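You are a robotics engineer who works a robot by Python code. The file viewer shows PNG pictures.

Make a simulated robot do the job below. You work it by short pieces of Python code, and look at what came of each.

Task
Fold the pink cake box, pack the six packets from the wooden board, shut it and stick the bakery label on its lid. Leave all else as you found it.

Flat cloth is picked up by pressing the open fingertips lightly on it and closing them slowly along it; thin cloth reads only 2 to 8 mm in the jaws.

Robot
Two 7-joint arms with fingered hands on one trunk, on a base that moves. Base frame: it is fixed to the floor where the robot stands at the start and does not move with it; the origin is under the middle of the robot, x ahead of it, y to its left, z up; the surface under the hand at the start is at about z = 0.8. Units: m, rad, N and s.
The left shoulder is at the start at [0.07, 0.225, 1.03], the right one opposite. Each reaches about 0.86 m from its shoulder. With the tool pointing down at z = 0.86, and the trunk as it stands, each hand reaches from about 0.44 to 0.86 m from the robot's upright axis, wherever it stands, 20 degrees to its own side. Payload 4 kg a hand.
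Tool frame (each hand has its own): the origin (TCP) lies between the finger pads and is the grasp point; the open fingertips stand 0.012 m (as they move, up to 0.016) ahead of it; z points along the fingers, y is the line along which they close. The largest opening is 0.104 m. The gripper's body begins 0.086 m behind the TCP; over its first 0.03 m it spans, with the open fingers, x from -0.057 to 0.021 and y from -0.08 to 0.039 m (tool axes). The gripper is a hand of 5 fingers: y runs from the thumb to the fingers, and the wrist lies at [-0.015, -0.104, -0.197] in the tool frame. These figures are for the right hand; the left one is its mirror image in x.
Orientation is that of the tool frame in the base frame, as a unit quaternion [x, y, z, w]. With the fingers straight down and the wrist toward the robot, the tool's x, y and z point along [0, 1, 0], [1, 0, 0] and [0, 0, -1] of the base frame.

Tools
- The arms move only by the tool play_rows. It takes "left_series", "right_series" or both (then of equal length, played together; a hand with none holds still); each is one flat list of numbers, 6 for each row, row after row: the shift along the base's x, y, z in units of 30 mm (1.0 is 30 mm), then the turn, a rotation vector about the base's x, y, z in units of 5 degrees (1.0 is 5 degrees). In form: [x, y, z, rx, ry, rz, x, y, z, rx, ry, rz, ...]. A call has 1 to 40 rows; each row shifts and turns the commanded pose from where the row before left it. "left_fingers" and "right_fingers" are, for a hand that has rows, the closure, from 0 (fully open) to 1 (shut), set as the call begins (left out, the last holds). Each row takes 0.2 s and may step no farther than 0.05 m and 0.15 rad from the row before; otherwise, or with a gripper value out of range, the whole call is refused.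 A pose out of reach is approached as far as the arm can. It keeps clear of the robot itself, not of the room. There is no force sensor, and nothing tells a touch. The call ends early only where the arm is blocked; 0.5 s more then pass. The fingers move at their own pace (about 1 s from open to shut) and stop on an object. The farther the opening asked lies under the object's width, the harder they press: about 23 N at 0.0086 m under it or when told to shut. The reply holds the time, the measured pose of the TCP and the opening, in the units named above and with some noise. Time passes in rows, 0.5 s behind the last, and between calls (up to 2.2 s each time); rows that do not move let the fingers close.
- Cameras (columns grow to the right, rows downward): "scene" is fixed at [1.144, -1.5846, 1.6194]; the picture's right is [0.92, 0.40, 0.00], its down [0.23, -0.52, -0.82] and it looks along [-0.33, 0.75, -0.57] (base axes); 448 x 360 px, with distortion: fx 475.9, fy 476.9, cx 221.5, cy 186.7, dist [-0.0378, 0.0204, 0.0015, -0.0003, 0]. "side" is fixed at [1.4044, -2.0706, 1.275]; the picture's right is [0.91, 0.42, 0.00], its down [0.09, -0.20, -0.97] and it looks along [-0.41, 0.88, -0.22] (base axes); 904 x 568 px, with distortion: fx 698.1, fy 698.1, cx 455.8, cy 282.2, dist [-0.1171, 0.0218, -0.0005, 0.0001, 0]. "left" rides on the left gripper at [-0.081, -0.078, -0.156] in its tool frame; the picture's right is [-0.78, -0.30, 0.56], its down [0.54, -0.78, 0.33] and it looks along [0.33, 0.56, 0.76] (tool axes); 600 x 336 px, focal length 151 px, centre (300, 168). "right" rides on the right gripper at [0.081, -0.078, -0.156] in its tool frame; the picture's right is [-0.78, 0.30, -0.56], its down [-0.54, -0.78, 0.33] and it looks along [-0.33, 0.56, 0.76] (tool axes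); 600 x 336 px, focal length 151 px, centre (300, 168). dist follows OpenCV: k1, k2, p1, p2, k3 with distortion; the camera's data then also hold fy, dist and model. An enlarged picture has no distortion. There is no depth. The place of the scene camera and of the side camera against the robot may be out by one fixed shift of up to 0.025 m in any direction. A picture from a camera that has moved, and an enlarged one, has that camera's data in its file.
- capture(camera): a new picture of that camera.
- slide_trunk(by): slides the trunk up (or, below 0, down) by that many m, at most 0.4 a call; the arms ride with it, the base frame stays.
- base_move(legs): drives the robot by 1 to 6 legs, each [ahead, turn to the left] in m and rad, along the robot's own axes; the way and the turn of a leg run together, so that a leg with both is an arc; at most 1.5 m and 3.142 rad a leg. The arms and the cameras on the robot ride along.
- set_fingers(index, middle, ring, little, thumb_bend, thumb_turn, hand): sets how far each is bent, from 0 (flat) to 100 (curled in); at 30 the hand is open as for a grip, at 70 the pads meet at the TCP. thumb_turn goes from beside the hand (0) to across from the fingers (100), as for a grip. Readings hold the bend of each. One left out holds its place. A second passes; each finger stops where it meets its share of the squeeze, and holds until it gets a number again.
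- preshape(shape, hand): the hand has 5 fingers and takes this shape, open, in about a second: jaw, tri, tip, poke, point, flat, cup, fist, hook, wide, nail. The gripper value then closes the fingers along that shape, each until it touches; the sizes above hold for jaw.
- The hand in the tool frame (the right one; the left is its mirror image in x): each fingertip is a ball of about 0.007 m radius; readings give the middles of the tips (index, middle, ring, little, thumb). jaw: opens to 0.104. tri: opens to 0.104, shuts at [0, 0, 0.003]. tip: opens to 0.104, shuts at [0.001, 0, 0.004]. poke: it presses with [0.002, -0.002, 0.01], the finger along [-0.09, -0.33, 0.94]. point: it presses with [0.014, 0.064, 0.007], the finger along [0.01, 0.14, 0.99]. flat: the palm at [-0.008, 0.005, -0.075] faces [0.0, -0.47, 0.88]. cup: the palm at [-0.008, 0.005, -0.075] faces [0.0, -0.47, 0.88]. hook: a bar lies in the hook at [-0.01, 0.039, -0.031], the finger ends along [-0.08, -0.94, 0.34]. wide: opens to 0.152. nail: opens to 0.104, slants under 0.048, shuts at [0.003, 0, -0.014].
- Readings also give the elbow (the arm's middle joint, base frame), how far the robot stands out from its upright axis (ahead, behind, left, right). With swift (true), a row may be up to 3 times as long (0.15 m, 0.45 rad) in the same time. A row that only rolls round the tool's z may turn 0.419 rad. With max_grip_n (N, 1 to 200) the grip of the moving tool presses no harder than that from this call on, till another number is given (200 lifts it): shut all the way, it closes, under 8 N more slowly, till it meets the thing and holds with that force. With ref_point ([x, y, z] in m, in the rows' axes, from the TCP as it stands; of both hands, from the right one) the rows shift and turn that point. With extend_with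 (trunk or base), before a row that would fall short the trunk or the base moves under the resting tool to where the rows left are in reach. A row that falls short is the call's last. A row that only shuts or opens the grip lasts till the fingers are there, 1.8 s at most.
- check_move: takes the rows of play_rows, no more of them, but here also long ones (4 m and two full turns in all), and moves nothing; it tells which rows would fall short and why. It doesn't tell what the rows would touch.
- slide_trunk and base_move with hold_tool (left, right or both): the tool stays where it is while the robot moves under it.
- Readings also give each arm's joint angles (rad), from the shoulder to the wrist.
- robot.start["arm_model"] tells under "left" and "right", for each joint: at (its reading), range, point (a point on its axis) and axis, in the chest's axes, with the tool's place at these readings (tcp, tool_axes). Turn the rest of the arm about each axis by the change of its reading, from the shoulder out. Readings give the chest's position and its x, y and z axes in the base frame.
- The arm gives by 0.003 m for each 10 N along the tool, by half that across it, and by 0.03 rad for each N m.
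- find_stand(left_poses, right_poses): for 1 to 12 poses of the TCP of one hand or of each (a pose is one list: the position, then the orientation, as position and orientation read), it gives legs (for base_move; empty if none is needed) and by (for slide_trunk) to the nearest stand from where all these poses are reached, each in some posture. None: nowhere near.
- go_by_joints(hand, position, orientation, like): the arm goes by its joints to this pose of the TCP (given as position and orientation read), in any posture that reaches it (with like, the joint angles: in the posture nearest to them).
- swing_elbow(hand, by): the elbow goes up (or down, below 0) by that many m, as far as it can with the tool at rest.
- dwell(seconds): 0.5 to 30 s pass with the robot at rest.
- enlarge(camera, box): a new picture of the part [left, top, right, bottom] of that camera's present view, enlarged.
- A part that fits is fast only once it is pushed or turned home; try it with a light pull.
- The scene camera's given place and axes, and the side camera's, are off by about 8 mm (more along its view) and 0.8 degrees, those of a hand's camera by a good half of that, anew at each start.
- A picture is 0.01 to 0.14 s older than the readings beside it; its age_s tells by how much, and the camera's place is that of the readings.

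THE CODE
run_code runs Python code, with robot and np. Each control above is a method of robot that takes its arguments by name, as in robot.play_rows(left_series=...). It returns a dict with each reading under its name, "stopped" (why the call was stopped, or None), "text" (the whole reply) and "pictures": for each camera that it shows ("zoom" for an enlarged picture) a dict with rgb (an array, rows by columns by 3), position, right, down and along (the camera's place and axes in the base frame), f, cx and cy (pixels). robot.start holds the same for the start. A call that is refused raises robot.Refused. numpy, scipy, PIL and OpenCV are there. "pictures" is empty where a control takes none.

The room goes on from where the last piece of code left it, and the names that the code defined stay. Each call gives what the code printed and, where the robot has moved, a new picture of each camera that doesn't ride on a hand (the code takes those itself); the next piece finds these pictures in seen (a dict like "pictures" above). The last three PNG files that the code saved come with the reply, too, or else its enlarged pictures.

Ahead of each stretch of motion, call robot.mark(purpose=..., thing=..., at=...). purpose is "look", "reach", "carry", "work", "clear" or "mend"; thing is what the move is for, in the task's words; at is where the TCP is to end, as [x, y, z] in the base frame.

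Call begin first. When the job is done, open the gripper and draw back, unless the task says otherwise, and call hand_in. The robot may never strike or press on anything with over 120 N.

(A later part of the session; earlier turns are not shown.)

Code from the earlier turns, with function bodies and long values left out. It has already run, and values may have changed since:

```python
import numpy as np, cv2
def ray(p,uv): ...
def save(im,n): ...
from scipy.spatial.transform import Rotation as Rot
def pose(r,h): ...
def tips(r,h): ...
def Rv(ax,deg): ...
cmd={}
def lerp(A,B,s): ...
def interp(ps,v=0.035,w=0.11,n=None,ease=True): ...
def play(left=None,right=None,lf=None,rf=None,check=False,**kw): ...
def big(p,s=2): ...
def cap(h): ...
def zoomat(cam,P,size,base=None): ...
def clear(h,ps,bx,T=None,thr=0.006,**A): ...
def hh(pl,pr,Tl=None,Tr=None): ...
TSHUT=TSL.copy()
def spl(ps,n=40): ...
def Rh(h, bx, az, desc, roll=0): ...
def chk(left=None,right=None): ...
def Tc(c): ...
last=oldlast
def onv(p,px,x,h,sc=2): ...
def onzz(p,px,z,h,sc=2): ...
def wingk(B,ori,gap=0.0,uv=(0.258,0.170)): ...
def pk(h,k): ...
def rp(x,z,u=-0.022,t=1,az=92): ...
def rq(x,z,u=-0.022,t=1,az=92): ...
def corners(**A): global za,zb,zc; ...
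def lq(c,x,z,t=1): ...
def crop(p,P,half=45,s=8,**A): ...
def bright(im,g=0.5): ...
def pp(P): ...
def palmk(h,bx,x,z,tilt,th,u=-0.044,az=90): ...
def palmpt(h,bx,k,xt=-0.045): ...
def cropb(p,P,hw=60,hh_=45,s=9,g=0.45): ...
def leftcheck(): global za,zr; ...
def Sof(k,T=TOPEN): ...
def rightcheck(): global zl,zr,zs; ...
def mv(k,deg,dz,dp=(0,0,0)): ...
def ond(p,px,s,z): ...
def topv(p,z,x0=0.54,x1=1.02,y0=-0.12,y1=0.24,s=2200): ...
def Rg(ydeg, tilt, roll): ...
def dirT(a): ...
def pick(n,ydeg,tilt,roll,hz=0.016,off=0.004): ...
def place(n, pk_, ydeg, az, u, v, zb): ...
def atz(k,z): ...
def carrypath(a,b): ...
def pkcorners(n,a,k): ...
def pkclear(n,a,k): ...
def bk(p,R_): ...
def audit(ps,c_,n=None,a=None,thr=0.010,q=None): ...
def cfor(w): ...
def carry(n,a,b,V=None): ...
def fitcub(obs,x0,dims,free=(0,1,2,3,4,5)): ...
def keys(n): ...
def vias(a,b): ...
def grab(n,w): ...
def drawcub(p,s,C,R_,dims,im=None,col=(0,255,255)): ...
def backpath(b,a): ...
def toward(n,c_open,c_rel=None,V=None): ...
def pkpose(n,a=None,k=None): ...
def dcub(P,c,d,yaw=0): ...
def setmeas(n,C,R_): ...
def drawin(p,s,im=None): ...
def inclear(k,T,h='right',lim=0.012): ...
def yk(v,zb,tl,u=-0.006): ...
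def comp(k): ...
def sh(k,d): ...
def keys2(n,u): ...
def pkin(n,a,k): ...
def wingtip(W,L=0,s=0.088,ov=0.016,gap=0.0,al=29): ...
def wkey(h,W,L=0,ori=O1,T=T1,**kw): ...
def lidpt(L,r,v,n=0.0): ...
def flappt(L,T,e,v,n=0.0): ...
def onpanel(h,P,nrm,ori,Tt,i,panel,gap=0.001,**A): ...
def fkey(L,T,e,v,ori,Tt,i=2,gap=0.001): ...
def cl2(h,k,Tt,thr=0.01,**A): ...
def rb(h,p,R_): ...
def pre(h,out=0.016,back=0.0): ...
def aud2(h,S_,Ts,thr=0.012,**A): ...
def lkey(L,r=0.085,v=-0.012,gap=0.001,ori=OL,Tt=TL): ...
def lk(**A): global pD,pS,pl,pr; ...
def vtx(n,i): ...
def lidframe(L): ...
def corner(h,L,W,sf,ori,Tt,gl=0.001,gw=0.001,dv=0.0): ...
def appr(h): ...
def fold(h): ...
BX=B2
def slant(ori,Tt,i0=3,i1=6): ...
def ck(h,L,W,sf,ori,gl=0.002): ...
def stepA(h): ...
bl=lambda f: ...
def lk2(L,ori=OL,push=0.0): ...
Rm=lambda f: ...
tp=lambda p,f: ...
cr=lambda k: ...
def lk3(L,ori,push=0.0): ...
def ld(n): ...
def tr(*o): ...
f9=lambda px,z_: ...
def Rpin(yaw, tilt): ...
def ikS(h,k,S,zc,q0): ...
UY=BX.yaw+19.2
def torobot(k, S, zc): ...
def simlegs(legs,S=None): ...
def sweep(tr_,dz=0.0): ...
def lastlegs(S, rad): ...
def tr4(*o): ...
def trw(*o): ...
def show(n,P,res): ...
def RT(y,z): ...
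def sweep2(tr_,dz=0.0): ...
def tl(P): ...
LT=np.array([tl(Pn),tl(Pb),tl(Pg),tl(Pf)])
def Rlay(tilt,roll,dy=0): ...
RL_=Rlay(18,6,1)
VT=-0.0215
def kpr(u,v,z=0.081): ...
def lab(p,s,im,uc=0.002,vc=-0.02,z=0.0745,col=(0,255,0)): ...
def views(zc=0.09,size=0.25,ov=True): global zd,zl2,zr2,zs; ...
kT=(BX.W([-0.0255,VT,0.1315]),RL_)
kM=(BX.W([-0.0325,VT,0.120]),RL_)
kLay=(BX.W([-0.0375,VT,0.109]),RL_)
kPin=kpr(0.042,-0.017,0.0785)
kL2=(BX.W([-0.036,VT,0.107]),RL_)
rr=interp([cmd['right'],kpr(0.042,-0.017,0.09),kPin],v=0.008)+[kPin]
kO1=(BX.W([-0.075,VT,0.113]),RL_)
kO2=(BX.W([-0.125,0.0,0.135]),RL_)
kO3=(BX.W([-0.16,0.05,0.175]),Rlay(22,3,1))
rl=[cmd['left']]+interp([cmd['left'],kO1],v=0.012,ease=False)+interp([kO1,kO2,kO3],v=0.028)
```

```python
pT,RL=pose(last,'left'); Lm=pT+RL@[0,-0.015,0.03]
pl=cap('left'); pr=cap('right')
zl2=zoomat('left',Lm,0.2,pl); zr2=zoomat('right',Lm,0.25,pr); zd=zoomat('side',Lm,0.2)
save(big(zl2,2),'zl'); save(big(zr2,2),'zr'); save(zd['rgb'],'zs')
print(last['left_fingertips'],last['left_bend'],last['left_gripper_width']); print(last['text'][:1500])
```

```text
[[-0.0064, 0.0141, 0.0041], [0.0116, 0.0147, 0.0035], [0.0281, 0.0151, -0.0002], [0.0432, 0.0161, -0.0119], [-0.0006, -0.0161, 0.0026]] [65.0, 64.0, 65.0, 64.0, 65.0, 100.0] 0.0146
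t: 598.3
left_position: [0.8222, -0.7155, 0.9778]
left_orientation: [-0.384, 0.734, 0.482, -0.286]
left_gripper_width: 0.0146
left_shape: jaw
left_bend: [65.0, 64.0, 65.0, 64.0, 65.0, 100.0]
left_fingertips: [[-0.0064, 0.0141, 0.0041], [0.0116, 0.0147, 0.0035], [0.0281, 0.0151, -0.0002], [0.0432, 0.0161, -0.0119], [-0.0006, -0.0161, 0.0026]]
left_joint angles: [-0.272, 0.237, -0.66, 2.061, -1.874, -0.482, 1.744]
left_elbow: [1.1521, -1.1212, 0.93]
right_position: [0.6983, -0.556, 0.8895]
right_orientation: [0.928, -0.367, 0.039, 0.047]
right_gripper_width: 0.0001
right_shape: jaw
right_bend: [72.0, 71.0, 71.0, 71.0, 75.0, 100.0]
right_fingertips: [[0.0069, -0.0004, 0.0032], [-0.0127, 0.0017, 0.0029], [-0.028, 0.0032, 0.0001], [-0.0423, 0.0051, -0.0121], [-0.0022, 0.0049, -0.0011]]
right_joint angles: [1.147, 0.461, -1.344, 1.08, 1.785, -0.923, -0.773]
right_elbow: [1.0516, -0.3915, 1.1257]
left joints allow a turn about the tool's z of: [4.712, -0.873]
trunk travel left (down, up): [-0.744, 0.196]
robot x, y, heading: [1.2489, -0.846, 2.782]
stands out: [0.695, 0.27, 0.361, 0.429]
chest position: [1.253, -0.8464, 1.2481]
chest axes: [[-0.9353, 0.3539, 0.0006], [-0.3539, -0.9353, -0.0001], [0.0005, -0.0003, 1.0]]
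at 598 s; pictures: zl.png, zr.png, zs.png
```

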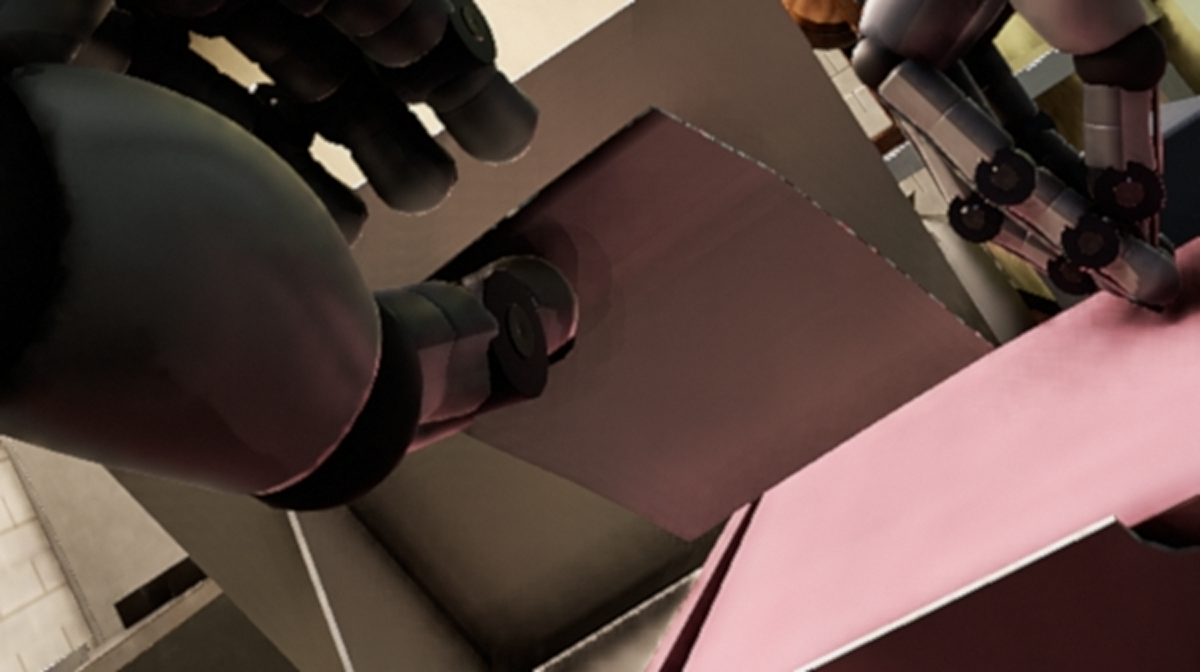

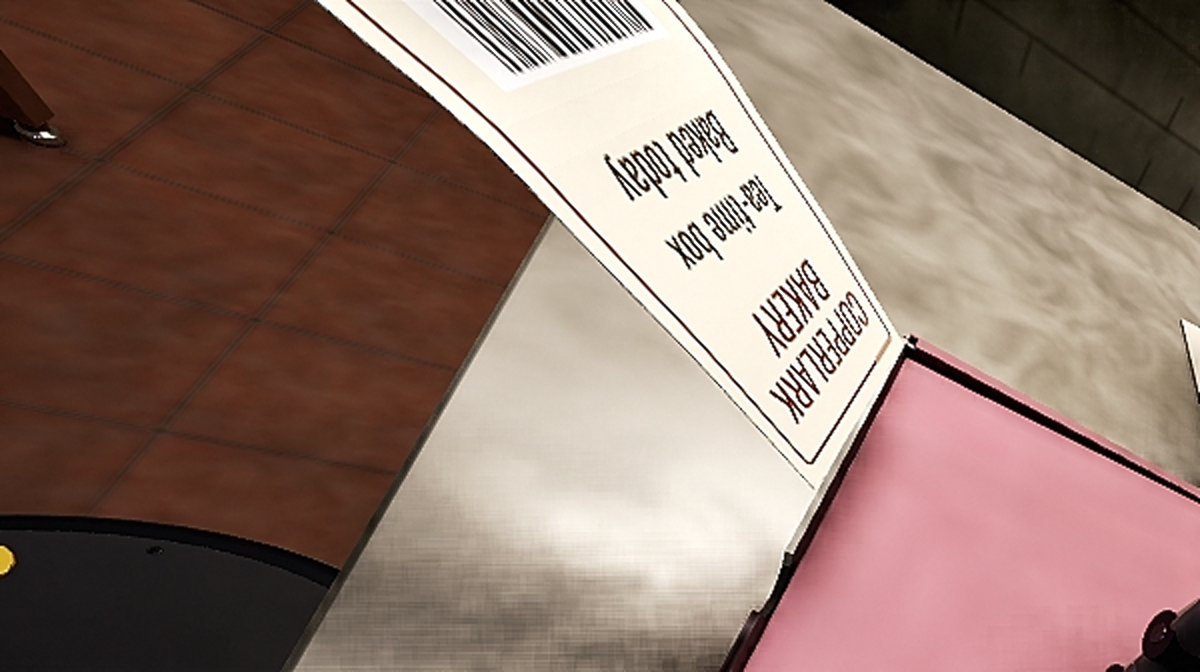

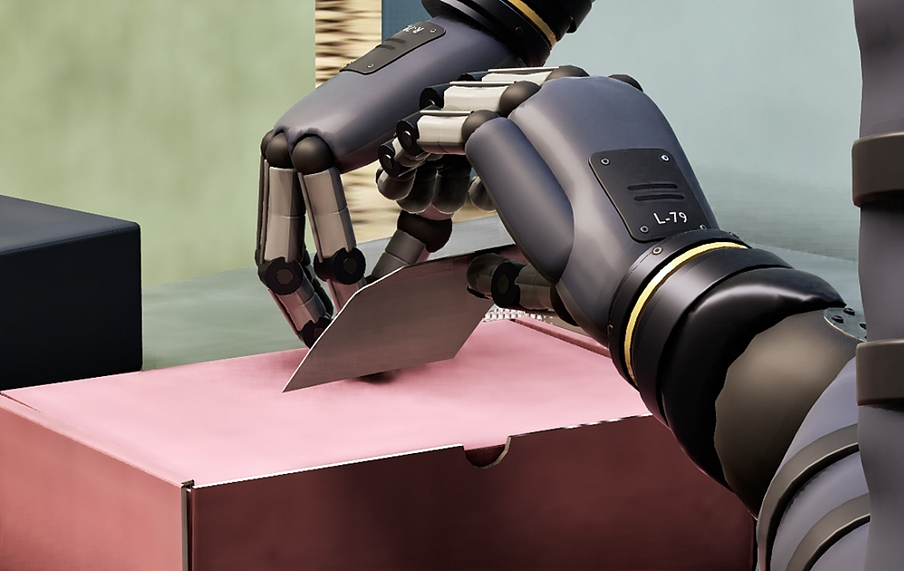

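```python
Pf,e=trw((zl2,2,(690,541)),(zr2,2,(897,338))); print('far+',tl(Pf),BX.loc(Pf),e)
Pf2,e=trw((zl2,2,(690,541)),(zd,1,(283,392))); print('far+ side',tl(Pf2),e)
Pg,e=trw((zr2,2,(822,496)),(zd,1,(453,358))); print('far-',tl(Pg),BX.loc(Pg),e)
Pb,e=trw((zl2,2,(775,172)),(zr2,2,(497,155))); print('bend-',tl(Pb),e)
o_,d_=ray(zl2,(np.array([653,106.])-0.5)/2); C=o_+np.linspace(0.12,0.2,801)[:,None]*d_; i=np.argmin(abs(np.linalg.norm(C-Pb,axis=1)-0.0375)+ (np.arange(801)>600)); 
for j in (400,450,500,550): print(tl(C[j]),np.linalg.norm(C[j]-Pb).round(4))
print(LT)
zs=zoomat('scene',pT,0.12); save(big(zs,2),'zs')
z3=zoomat('left',pT+RL@[0,-0.012,0.0],0.06,pl); save(np.clip(big(z3,2).astype(float)**0.6*255**0.4*1.3,0,255).astype(np.uint8),'zl')
zd2=zoomat('side',pT+RL@[0,-0.012,0.0],0.08); save(np.clip(zd2['rgb'].astype(float)**0.7*255**0.3*1.2,0,255).astype(np.uint8),'zd')
```

```text
far+ [ 0.0321 -0.0366  0.1031] [-0.0795  0.0869  0.1057] [0.0017 0.0017]
far+ side [ 0.0321 -0.0377  0.1062] [0.0004 0.0004]
far- [-0.0422 -0.0309  0.1033] [-0.0774  0.0124  0.1072] [0.0009 0.0009]
bend- [-0.0385 -0.0041  0.0326] [0.0005 0.0005]
[-0.0387 -0.0053 -0.0113] 0.0439
[-0.0374 -0.0031 -0.0071] 0.0397
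[-0.036  -0.0009 -0.0028] 0.0356
[-0.0346  0.0013  0.0015] 0.0318
[[-0.035   0.0065 -0.0096]
 [-0.0353  0.0046  0.0268]
 [-0.0394 -0.0253  0.0982]
 [ 0.0382 -0.0321  0.1012]]
at 598 s; pictures: zs.png, zl.png, zd.png
```

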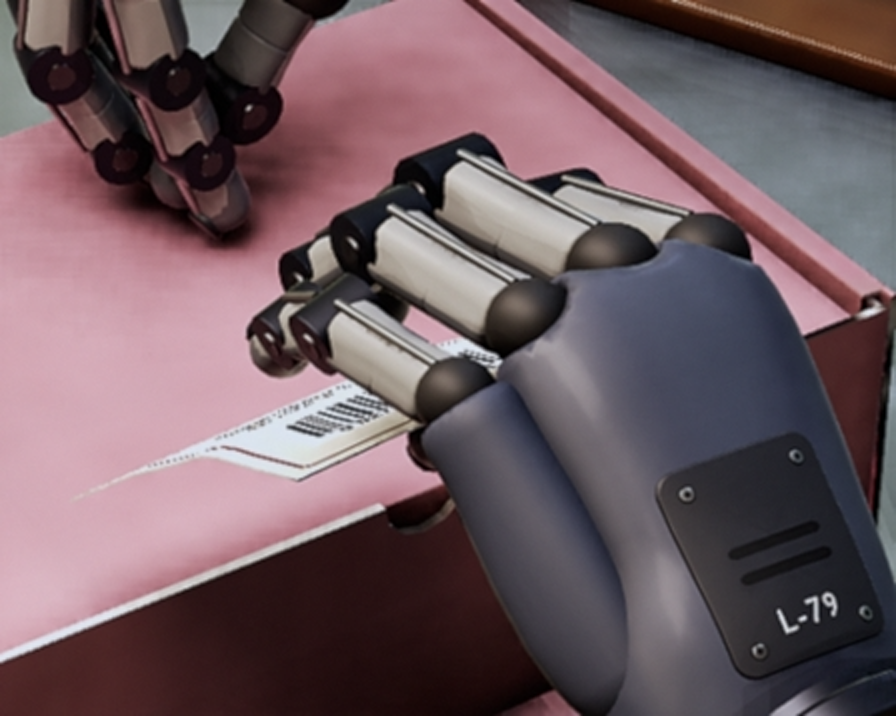

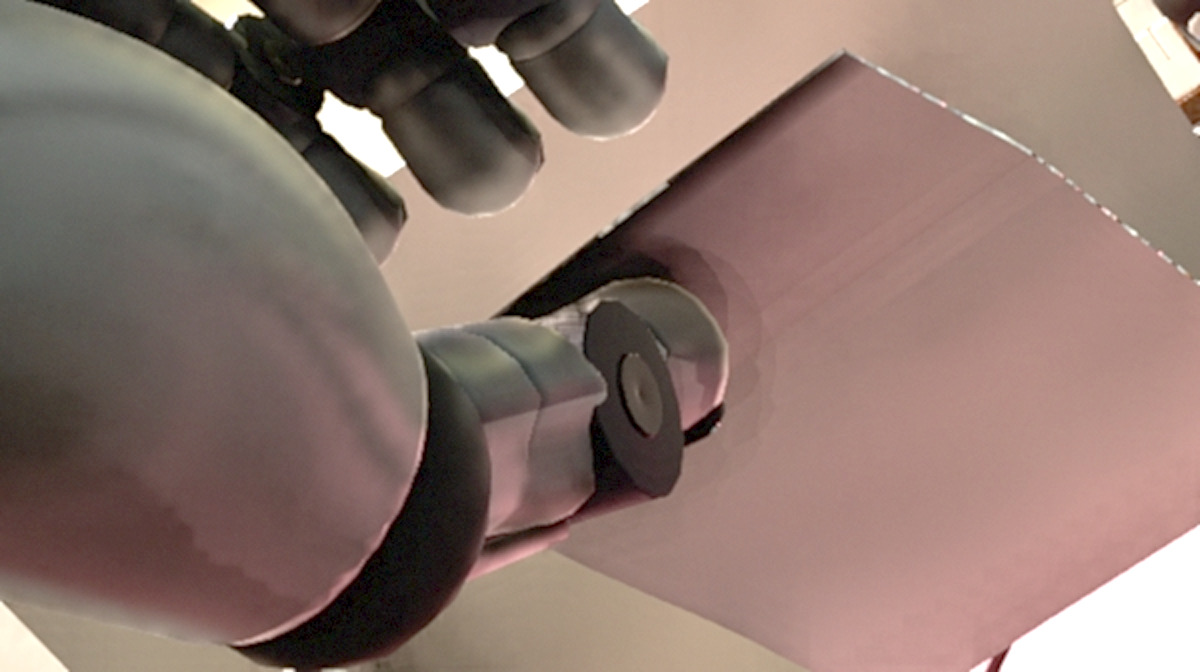

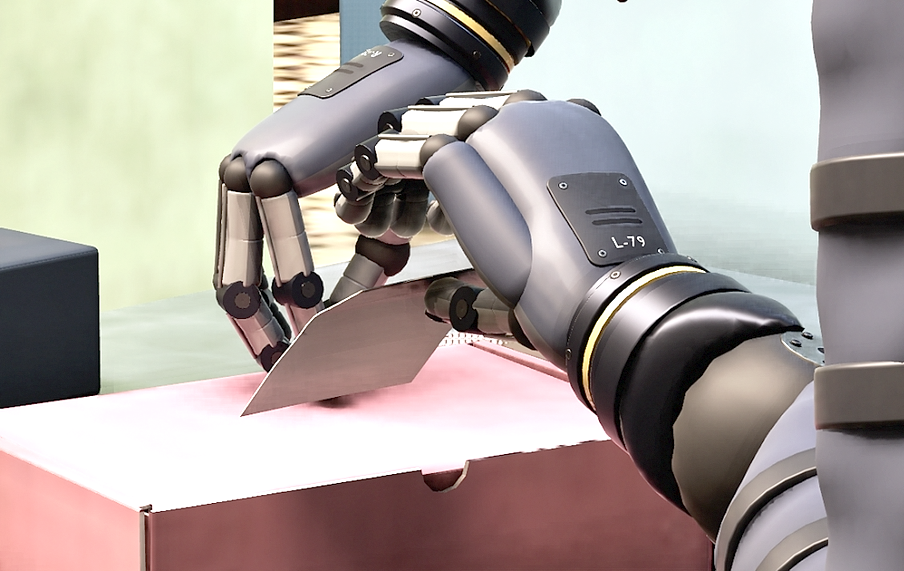

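```python
FP=(tl(Pf)+tl(Pf2))/2; FM=tl(Pg); HM=tl(Pb); ax_=(FP-FM)/np.linalg.norm(FP-FM); HC=HM+ax_*0.0378; FC=(FP+FM)/2
print(ax_,HC,FC,np.linalg.norm(FC-HC))
def Rlab(tilt):   # hand orientation that puts the label's hinge axis level and along v
    R0=Rpin(UY,tilt); a=R0@ax_; b=BX.R@[0,1,0]; c=np.cross(a,b); return Rot.from_rotvec(c/np.linalg.norm(c)*np.arcsin(np.linalg.norm(c))).as_matrix()@R0
VC=-0.018; UF=0.061; ZL=0.077
def kF(tilt,dz): R_=Rlab(tilt); return (BX.W([UF,VC,ZL+dz])-R_@FC,R_)
def kHn(tilt,h): R_=Rlab(tilt); return (BX.W([UF-np.sqrt(0.0772**2-h*h),VC,ZL+h])-R_@HC,R_)
TL=np.array(last['left_fingertips'])*[-1,1,1]
for n,k in(('hover',kF(22,0.012)),('touch',kF(22,0)),('h35',kHn(25,0.035)),('h20',kHn(29,0.02)),('h8',kHn(32,0.008)),('h2',kHn(33,0.002))):
    print(n,BX.loc(k[0]),'hinge',BX.loc(k[0]+k[1]@HC),'thumb',BX.loc(k[0]+k[1]@last['left_fingertips'][4]),clear('left',k,BX,TL,0.012))
kE=kHn(33,0.002)
for u in(0.024,0.028,0.032): print(u,hh(kE,kpr(u,-0.018,0.083),TL,TSHUT),hh(kE,kpr(u,-0.018,0.13),TL,TSHUT))
print(hh(kF(22,0.012),kpr(0.045,-0.03,0.15),TL,TSHUT))
print(ZL, [BX.loc(ond(zr2,px,2,BX.W([0,0,0.0765])[2])) for px in[(905,360)]])
```

```text
[ 0.9963 -0.0838  0.0181] [-0.0008 -0.0073  0.0333] [-0.0051 -0.034   0.104 ] 0.07570236034398167
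hover [-0.0226 -0.0177  0.1597] hinge [ 0.0055 -0.0173  0.1405] thumb [-0.0262 -0.0169  0.1438] {}
touch [-0.0226 -0.0177  0.1477] hinge [ 0.0055 -0.0173  0.1285] thumb [-0.0262 -0.0169  0.1318] {}
h35 [-0.0349 -0.0184  0.1327] hinge [-0.0078 -0.018   0.112 ] thumb [-0.0393 -0.0176  0.117 ] {}
h20 [-0.0391 -0.0184  0.1195] hinge [-0.0136 -0.018   0.097 ] thumb [-0.0447 -0.0176  0.1042] {}
h8 [-0.0402 -0.0184  0.1088] hinge [-0.0158 -0.018   0.085 ] thumb [-0.0465 -0.0176  0.0938] {}
h2 [-0.0401 -0.0184  0.1032] hinge [-0.0162 -0.018   0.079 ] thumb [-0.0467 -0.0176  0.0883] {'L:thtip': 7}
0.024 (22, 'f1tip', 'f0') (20, 'f1tip', 'f0tip')
0.028 (26, 'f1tip', 'f0') (24, 'f1tip', 'f0tip')
0.032 (29, 'f1tip', 'f0') (28, 'f1tip', 'f0tip')
(26, 'f0tip', 'f0tip')
0.077 [array([-0.0794,  0.1174,  0.0765])]
at 598 s; pictures: none, as the robot has not moved
```

```python
kh=kF(22,0.012); kmid=(lerp(cmd['left'],kh,0.55)[0]+[0,0,0.008],lerp(cmd['left'],kh,0.55)[1])
r1=interp(spl([cmd['left'],kmid,kh],10),v=0.022); kE=kHn(33,0.004)
r2=interp([kh,kF(22,0),kHn(25,0.035),kHn(29,0.02),kHn(32,0.008),kE],v=0.009,w=0.05)
kup=kpr(0.045,-0.022,0.155)
q1=interp([cmd['right'],kup],n=4); q1+=[kup]*(len(r1)-4); q2=interp([kup,kpr(0.035,-0.018,0.135),kpr(0.026,-0.018,0.102)],n=len(r2))
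rl=r1+r2; rr=q1+q2; print(len(rl),chk(rl,rr))
def labpts(k):
    H=k[0]+k[1]@HC; F=k[0]+k[1]@FC; zl_=BX.W([0,0,ZL])[2]
    if F[2]<zl_: F=BX.W([UF,VC,ZL])
    return np.array([H+(F-H)*s+BX.R@[0,v,0] for s in np.linspace(0,1,9) for v in np.linspace(-0.038,0.038,9)])
print([(hh(a,b,TL,TSHUT)[0],round(1000*(np.linalg.norm(labpts(a)[:,None]-(b[0]+TSHUT@b[1].T)[None],axis=2).min()-0.008))) for a,b in zip(rl,rr)])
robot.mark(purpose="mend",thing="bakery label",at=[float(x) for x in kE[0]])
play(left=rl,right=rr)
print(BX.loc(pose(last,'left')[0]), BX.loc(tips(last,'right')), BX.loc(tips(last,'left')))
views()
```

```text
17 every row is in reach
[(148, 86), (143, 69), (124, 62), (106, 58), (87, 46), (69, 36), (51, 28), (34, 21), (26, 17), (24, 16), (21, 15), (22, 16), (25, 17), (25, 17), (25, 16), (23, 15), (21, 15)]
left pos [ 0.7568 -0.5915  0.907 ] err mm [-0.7 -0.4  0.3] rot [ 0.2  0.  -0.2] w 0.0143 q [ 0.16  0.08 -0.85  1.6  -1.42 -0.6   1.47] elb [ 1.0434 -1.021   0.9256]
right pos [ 0.7139 -0.5623  0.9091] err mm [ 1.9 -0.3  1.9] rot [-0.2 -0.  -0.3] w 0.0001 q [ 1.16  0.52 -1.34  1.22  1.74 -0.93 -0.66] elb [ 1.065  -0.3762  1.1369]
[-0.0397 -0.0176  0.1055] [[ 0.005  -0.018   0.1052]
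 [ 0.0234 -0.0183  0.103 ]
 [ 0.0401 -0.0209  0.1045]
 [ 0.0557 -0.0225  0.1151]
 [ 0.0157 -0.013   0.1101]] [[-0.0289 -0.0251  0.1146]
 [-0.0284 -0.0073  0.1168]
 [-0.0308  0.0091  0.1204]
 [-0.0395  0.0239  0.1287]
 [-0.0452 -0.0163  0.0913]]
at 602 s; pictures: scene, side, zl.png, zr.png, zs.png
```

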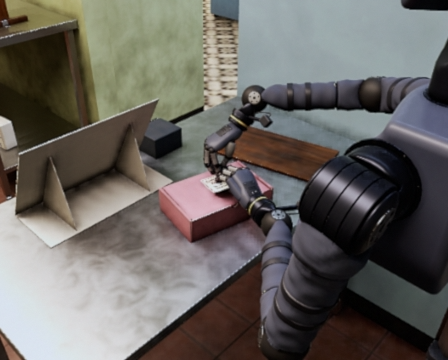

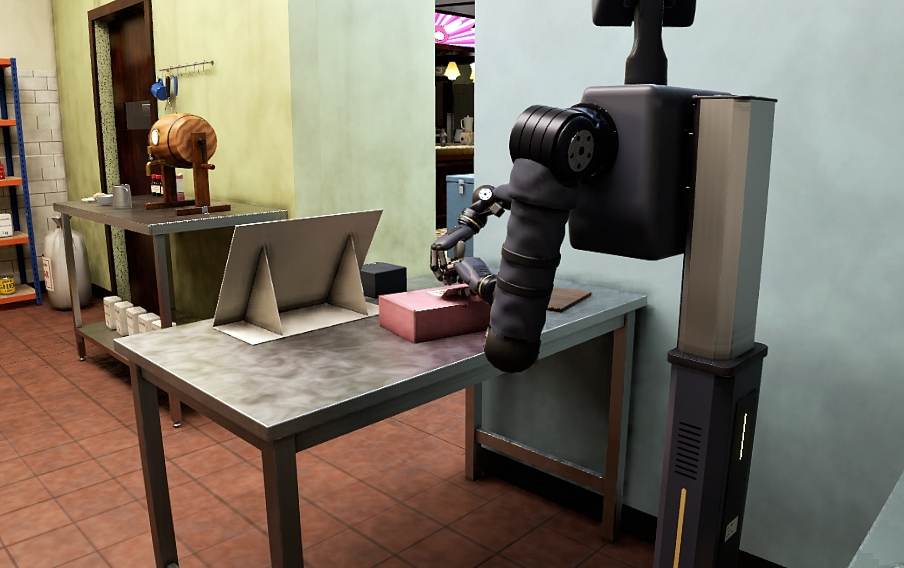

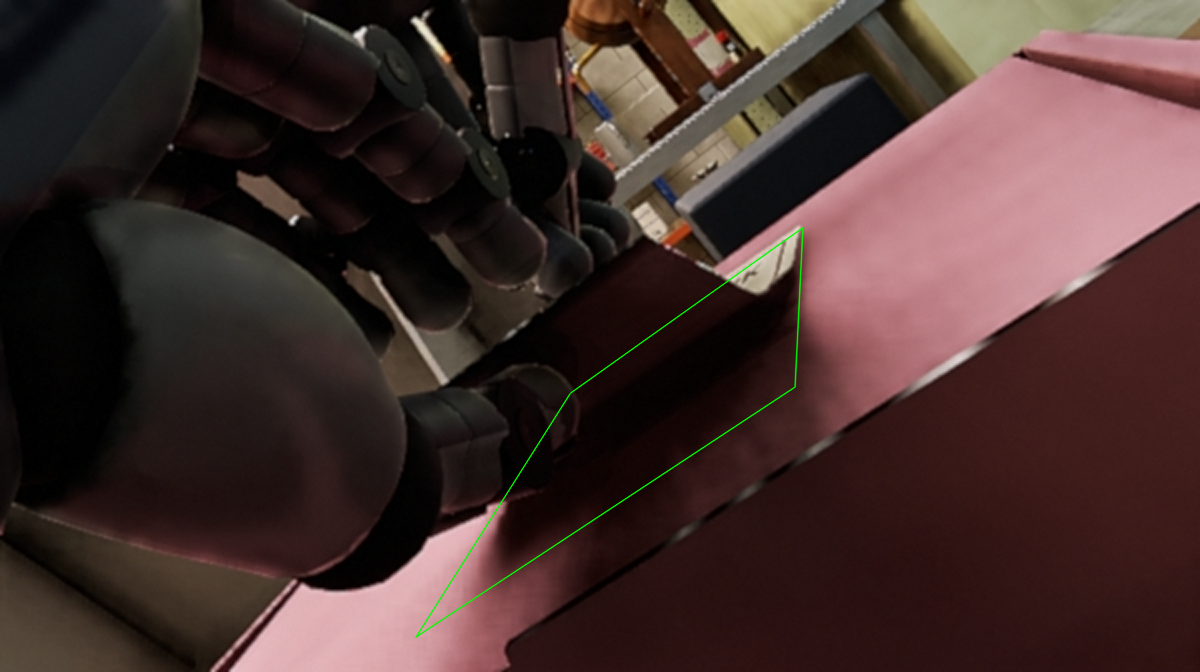

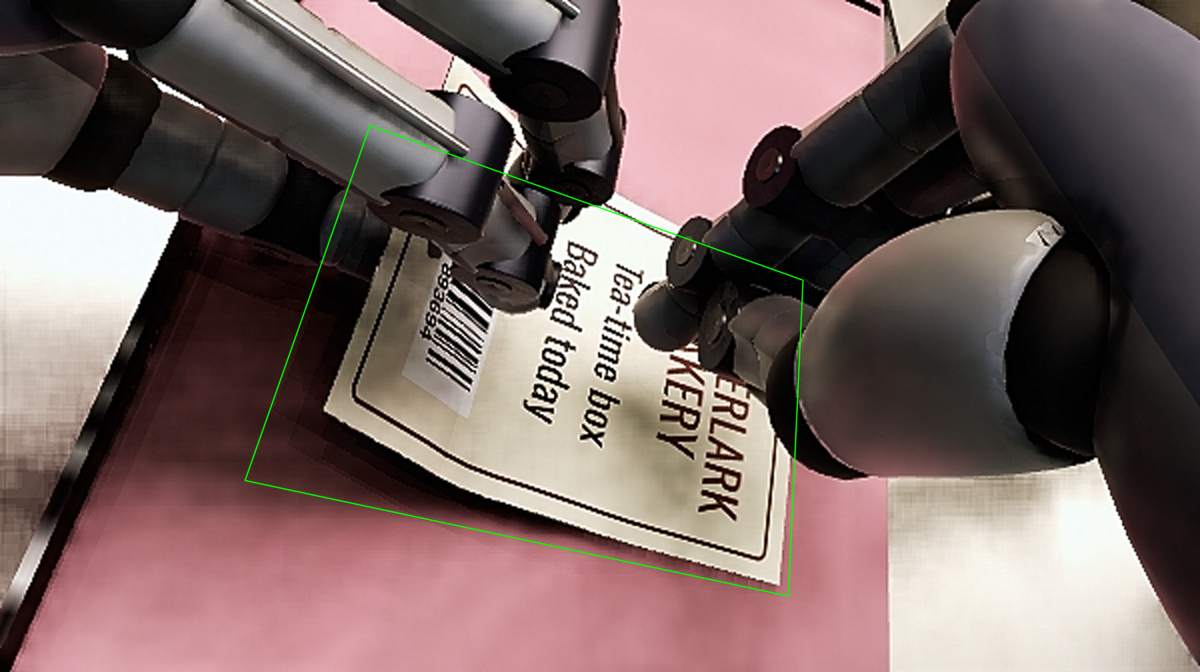

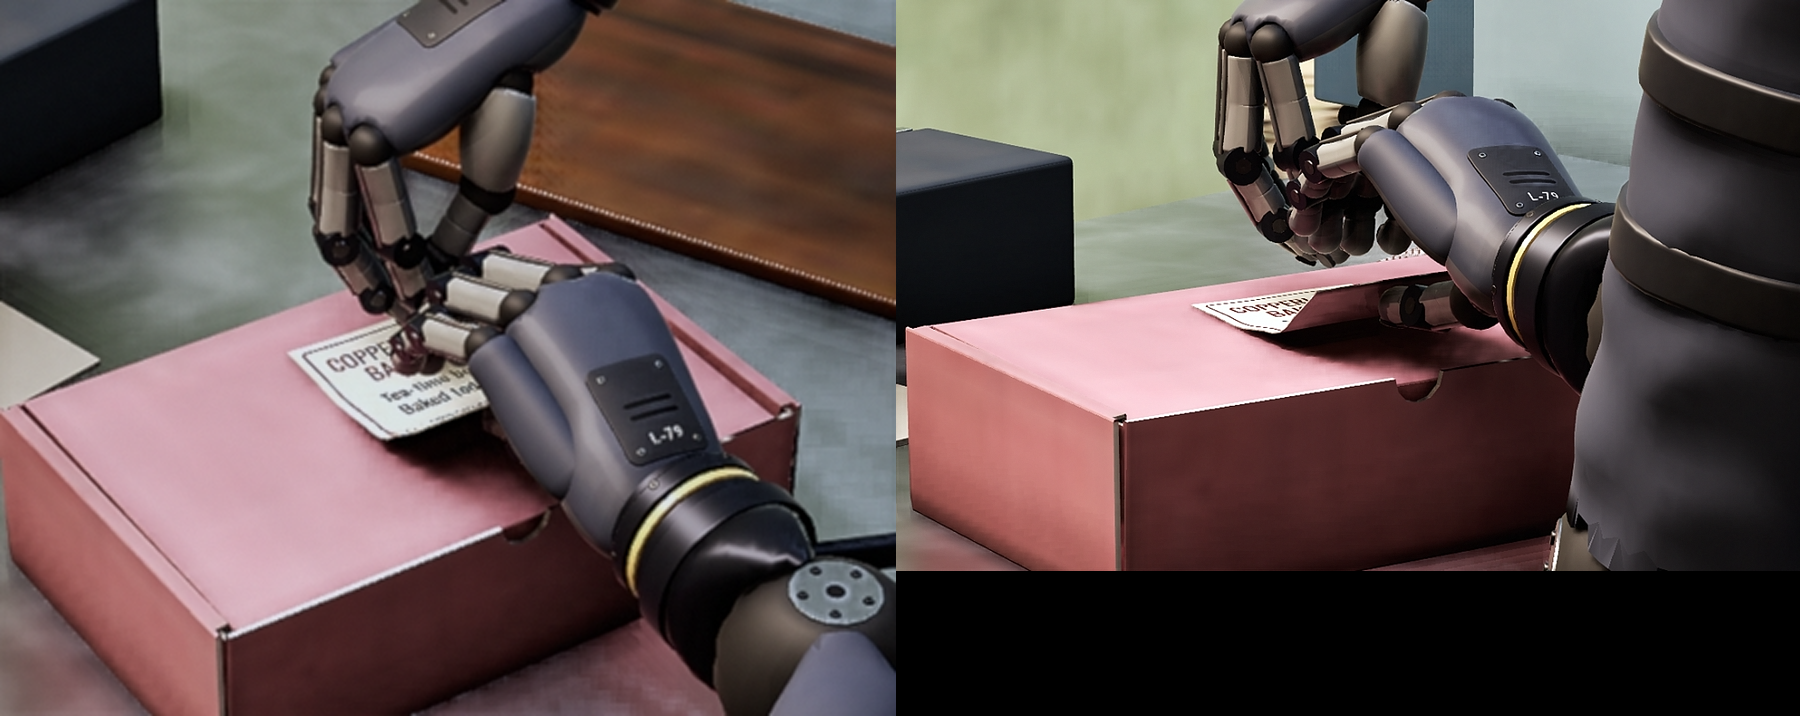

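```python
RP=BX.R@Rv([0,1,0],4.5)@BX.R.T@Rh('right',BX,100,58,0)
kPin=kpr(0.024,-0.018,0.0785)
rr=interp([cmd['right'],kpr(0.024,-0.018,0.088),kPin],v=0.008)+[kPin]*4
robot.mark(purpose="work",thing="bakery label",at=[float(x) for x in kPin[0]])
print(len(rr),chk(right=rr))
play(right=rr)
print(last['t'],BX.loc(pose(last,'left')[0]), BX.loc(tips(last,'right')), BX.loc(tips(last,'left')))
views(); zA=(zl2,zr2,zs,zd)
```

```text
9 every row is in reach
right pos [ 0.715  -0.5654  0.8885] err mm [ 1.2 -2.2  5.2] rot [-0.3  0.5 -0.2] w 0.0001 q [ 1.14  0.53 -1.38  1.24  1.72 -0.85 -0.68] elb [ 1.0686 -0.3777  1.1292]
604.3 [-0.04   -0.0175  0.1056] [[ 0.0025 -0.016   0.0843]
 [ 0.0211 -0.0169  0.0827]
 [ 0.0376 -0.0189  0.085 ]
 [ 0.0527 -0.0205  0.0962]
 [ 0.013  -0.011   0.0897]] [[-0.0292 -0.025   0.1147]
 [-0.0288 -0.0071  0.1169]
 [-0.0311  0.0092  0.1205]
 [-0.0398  0.0241  0.1288]
 [-0.0455 -0.0161  0.0914]]
at 604 s; pictures: scene, side, zl.png, zr.png, zs.png
```

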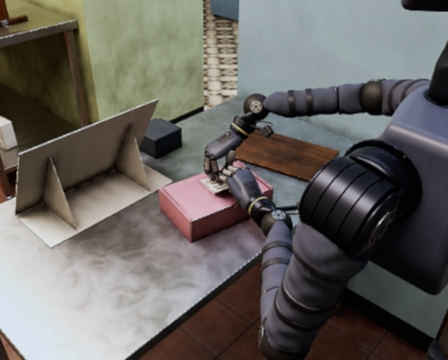

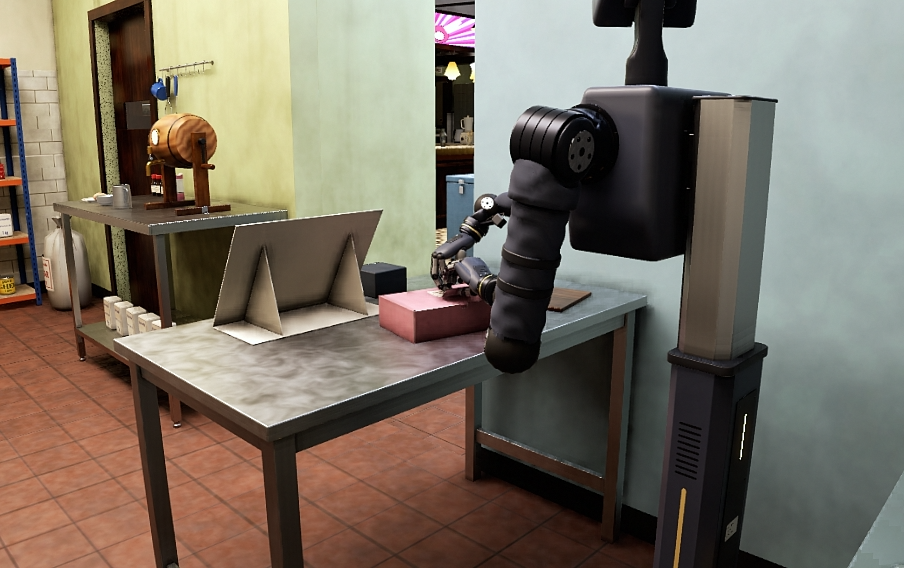

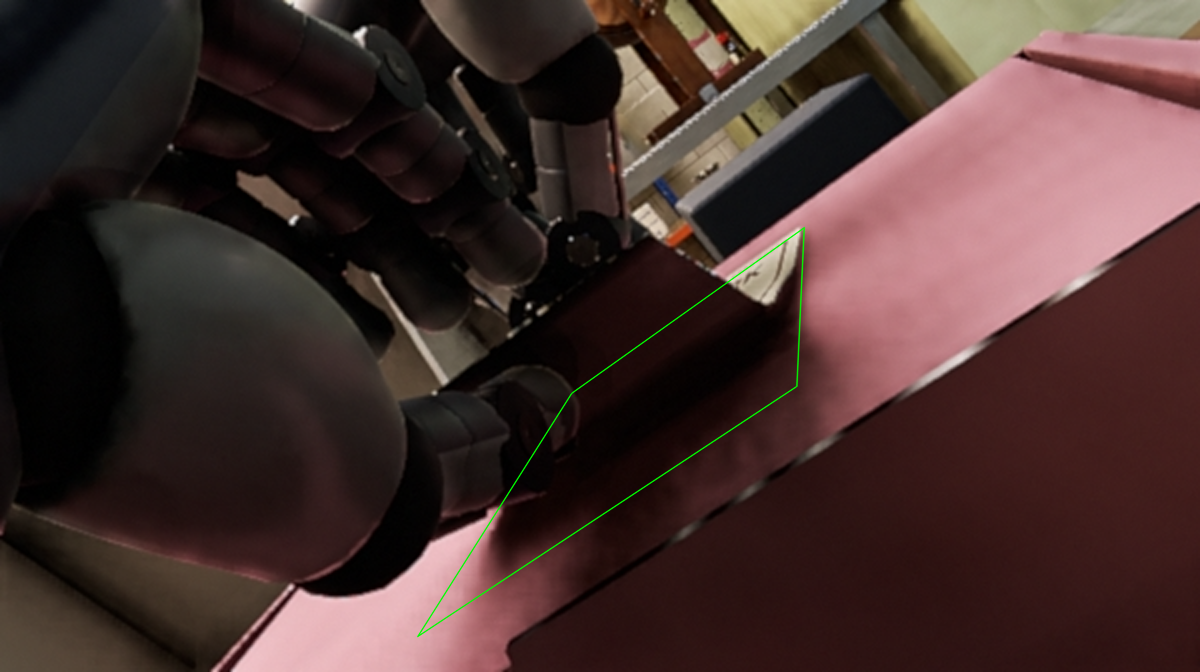

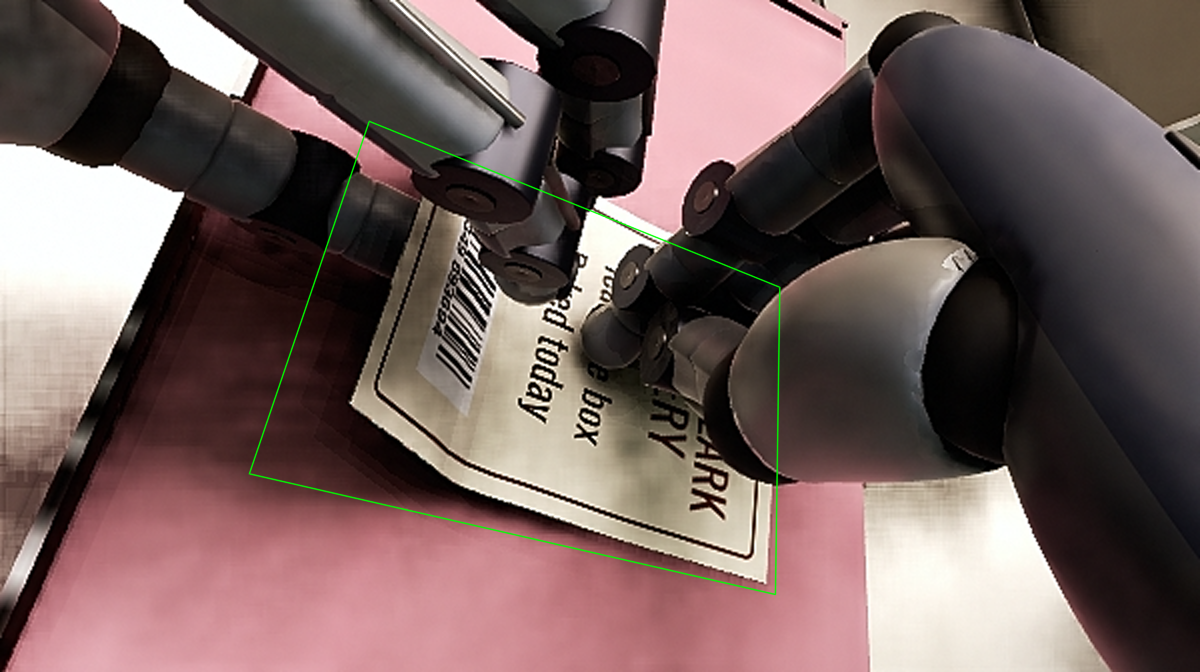

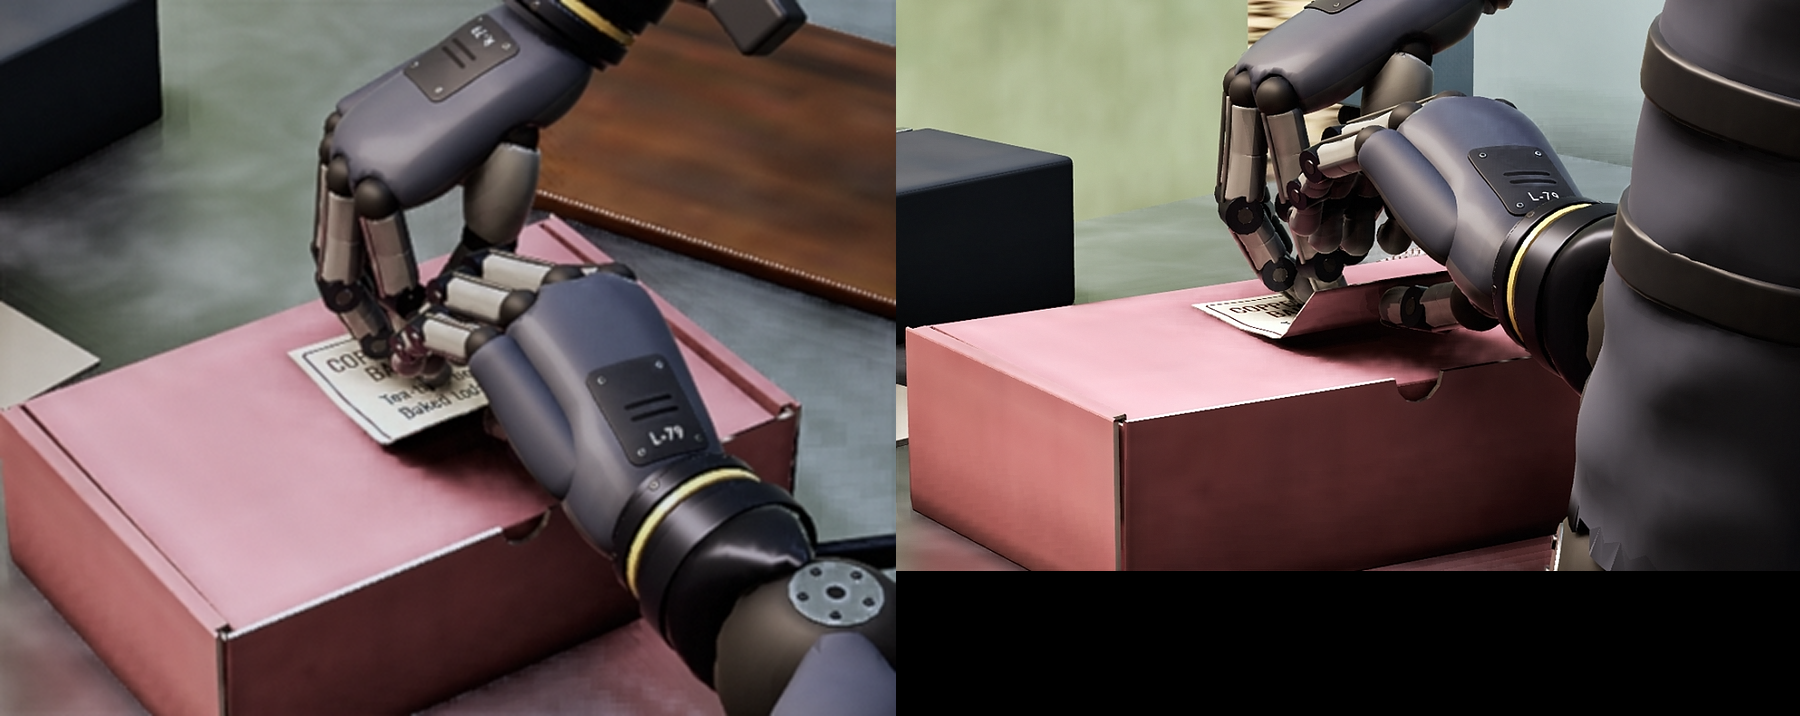

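```python
def gam(im,g=0.7): return np.clip(255*(im/255.)**g,0,255).astype(np.uint8)
z1=zoomat('side',BX.W([0.0,0.0,0.085]),0.12); z2=zoomat('right',BX.W([0.0,-0.03,0.08]),0.1); z3=zoomat('scene',BX.W([0.0,0.0,0.085]),0.12)
save(gam(cv2.resize(z1['rgb'],None,fx=1.5,fy=1.5,interpolation=cv2.INTER_CUBIC)),'zd'); save(gam(big(z2,2)),'zr'); save(gam(big(z3,2)),'zs')
```

```text
at 604 s; pictures: zd.png, zr.png, zs.png
```

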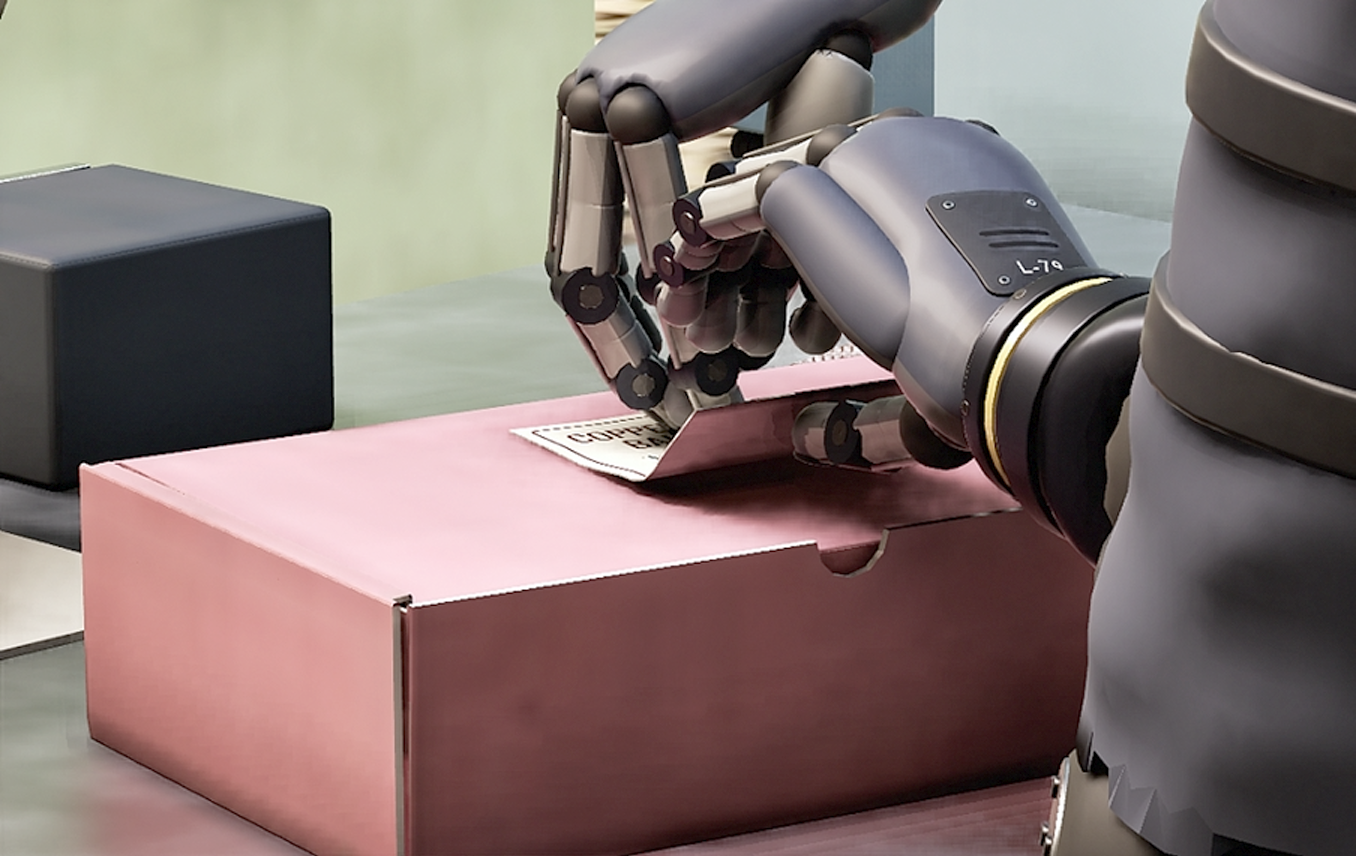

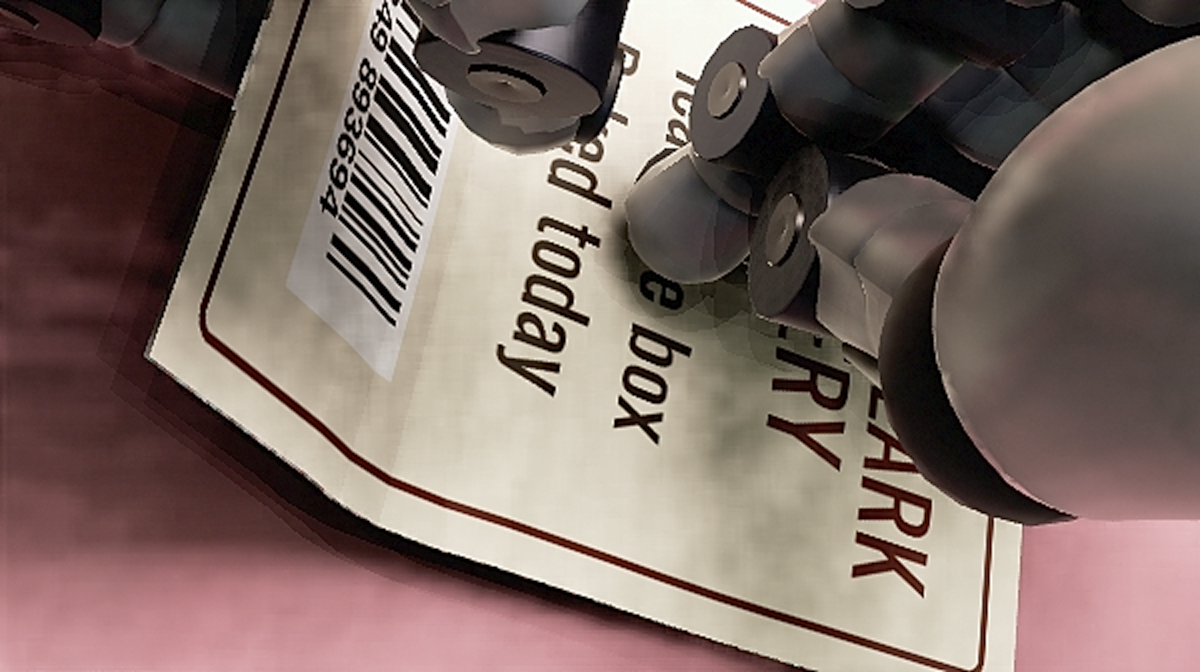

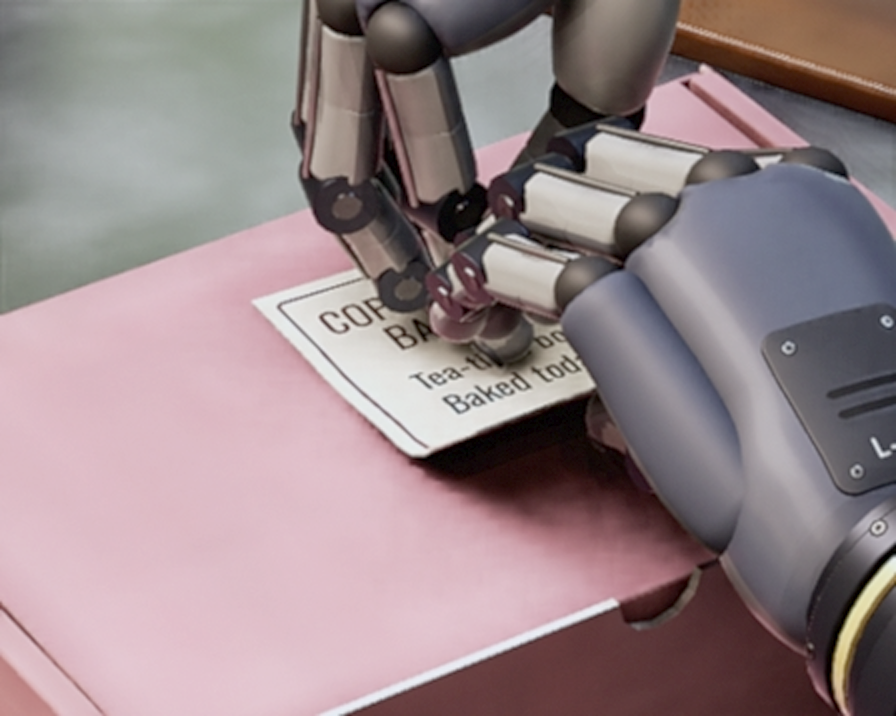

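```python
k1=sh(cmd['left'],(-0.011,0,-0.002))
rl=interp([cmd['left'],k1],n=5,ease=False)
robot.mark(purpose="clear",thing="bakery label",at=[float(x) for x in k1[0]])
play(left=rl)
print(last['t'],BX.loc(pose(last,'left')[0]), BX.loc(tips(last,'right')), BX.loc(tips(last,'left')))
views()
```

```text
left pos [ 0.7681 -0.5983  0.9034] err mm [ 1.4 -1.3 -1.3] rot [ 0.3  0.1 -0.3] w 0.0149 q [ 0.13  0.09 -0.86  1.63 -1.44 -0.61  1.47] elb [ 1.0546 -1.0272  0.9213]
605.6 [-0.0529 -0.018   0.1019] [[ 0.0026 -0.0158  0.084 ]
 [ 0.0211 -0.0167  0.0824]
 [ 0.0377 -0.0187  0.0849]
 [ 0.0527 -0.0204  0.0961]
 [ 0.013  -0.0108  0.0894]] [[-0.0421 -0.0255  0.111 ]
 [-0.0416 -0.0077  0.1132]
 [-0.0439  0.0087  0.1168]
 [-0.0527  0.0235  0.1251]
 [-0.0584 -0.0166  0.0877]]
at 606 s; pictures: scene, side, zl.png, zr.png, zs.png
```

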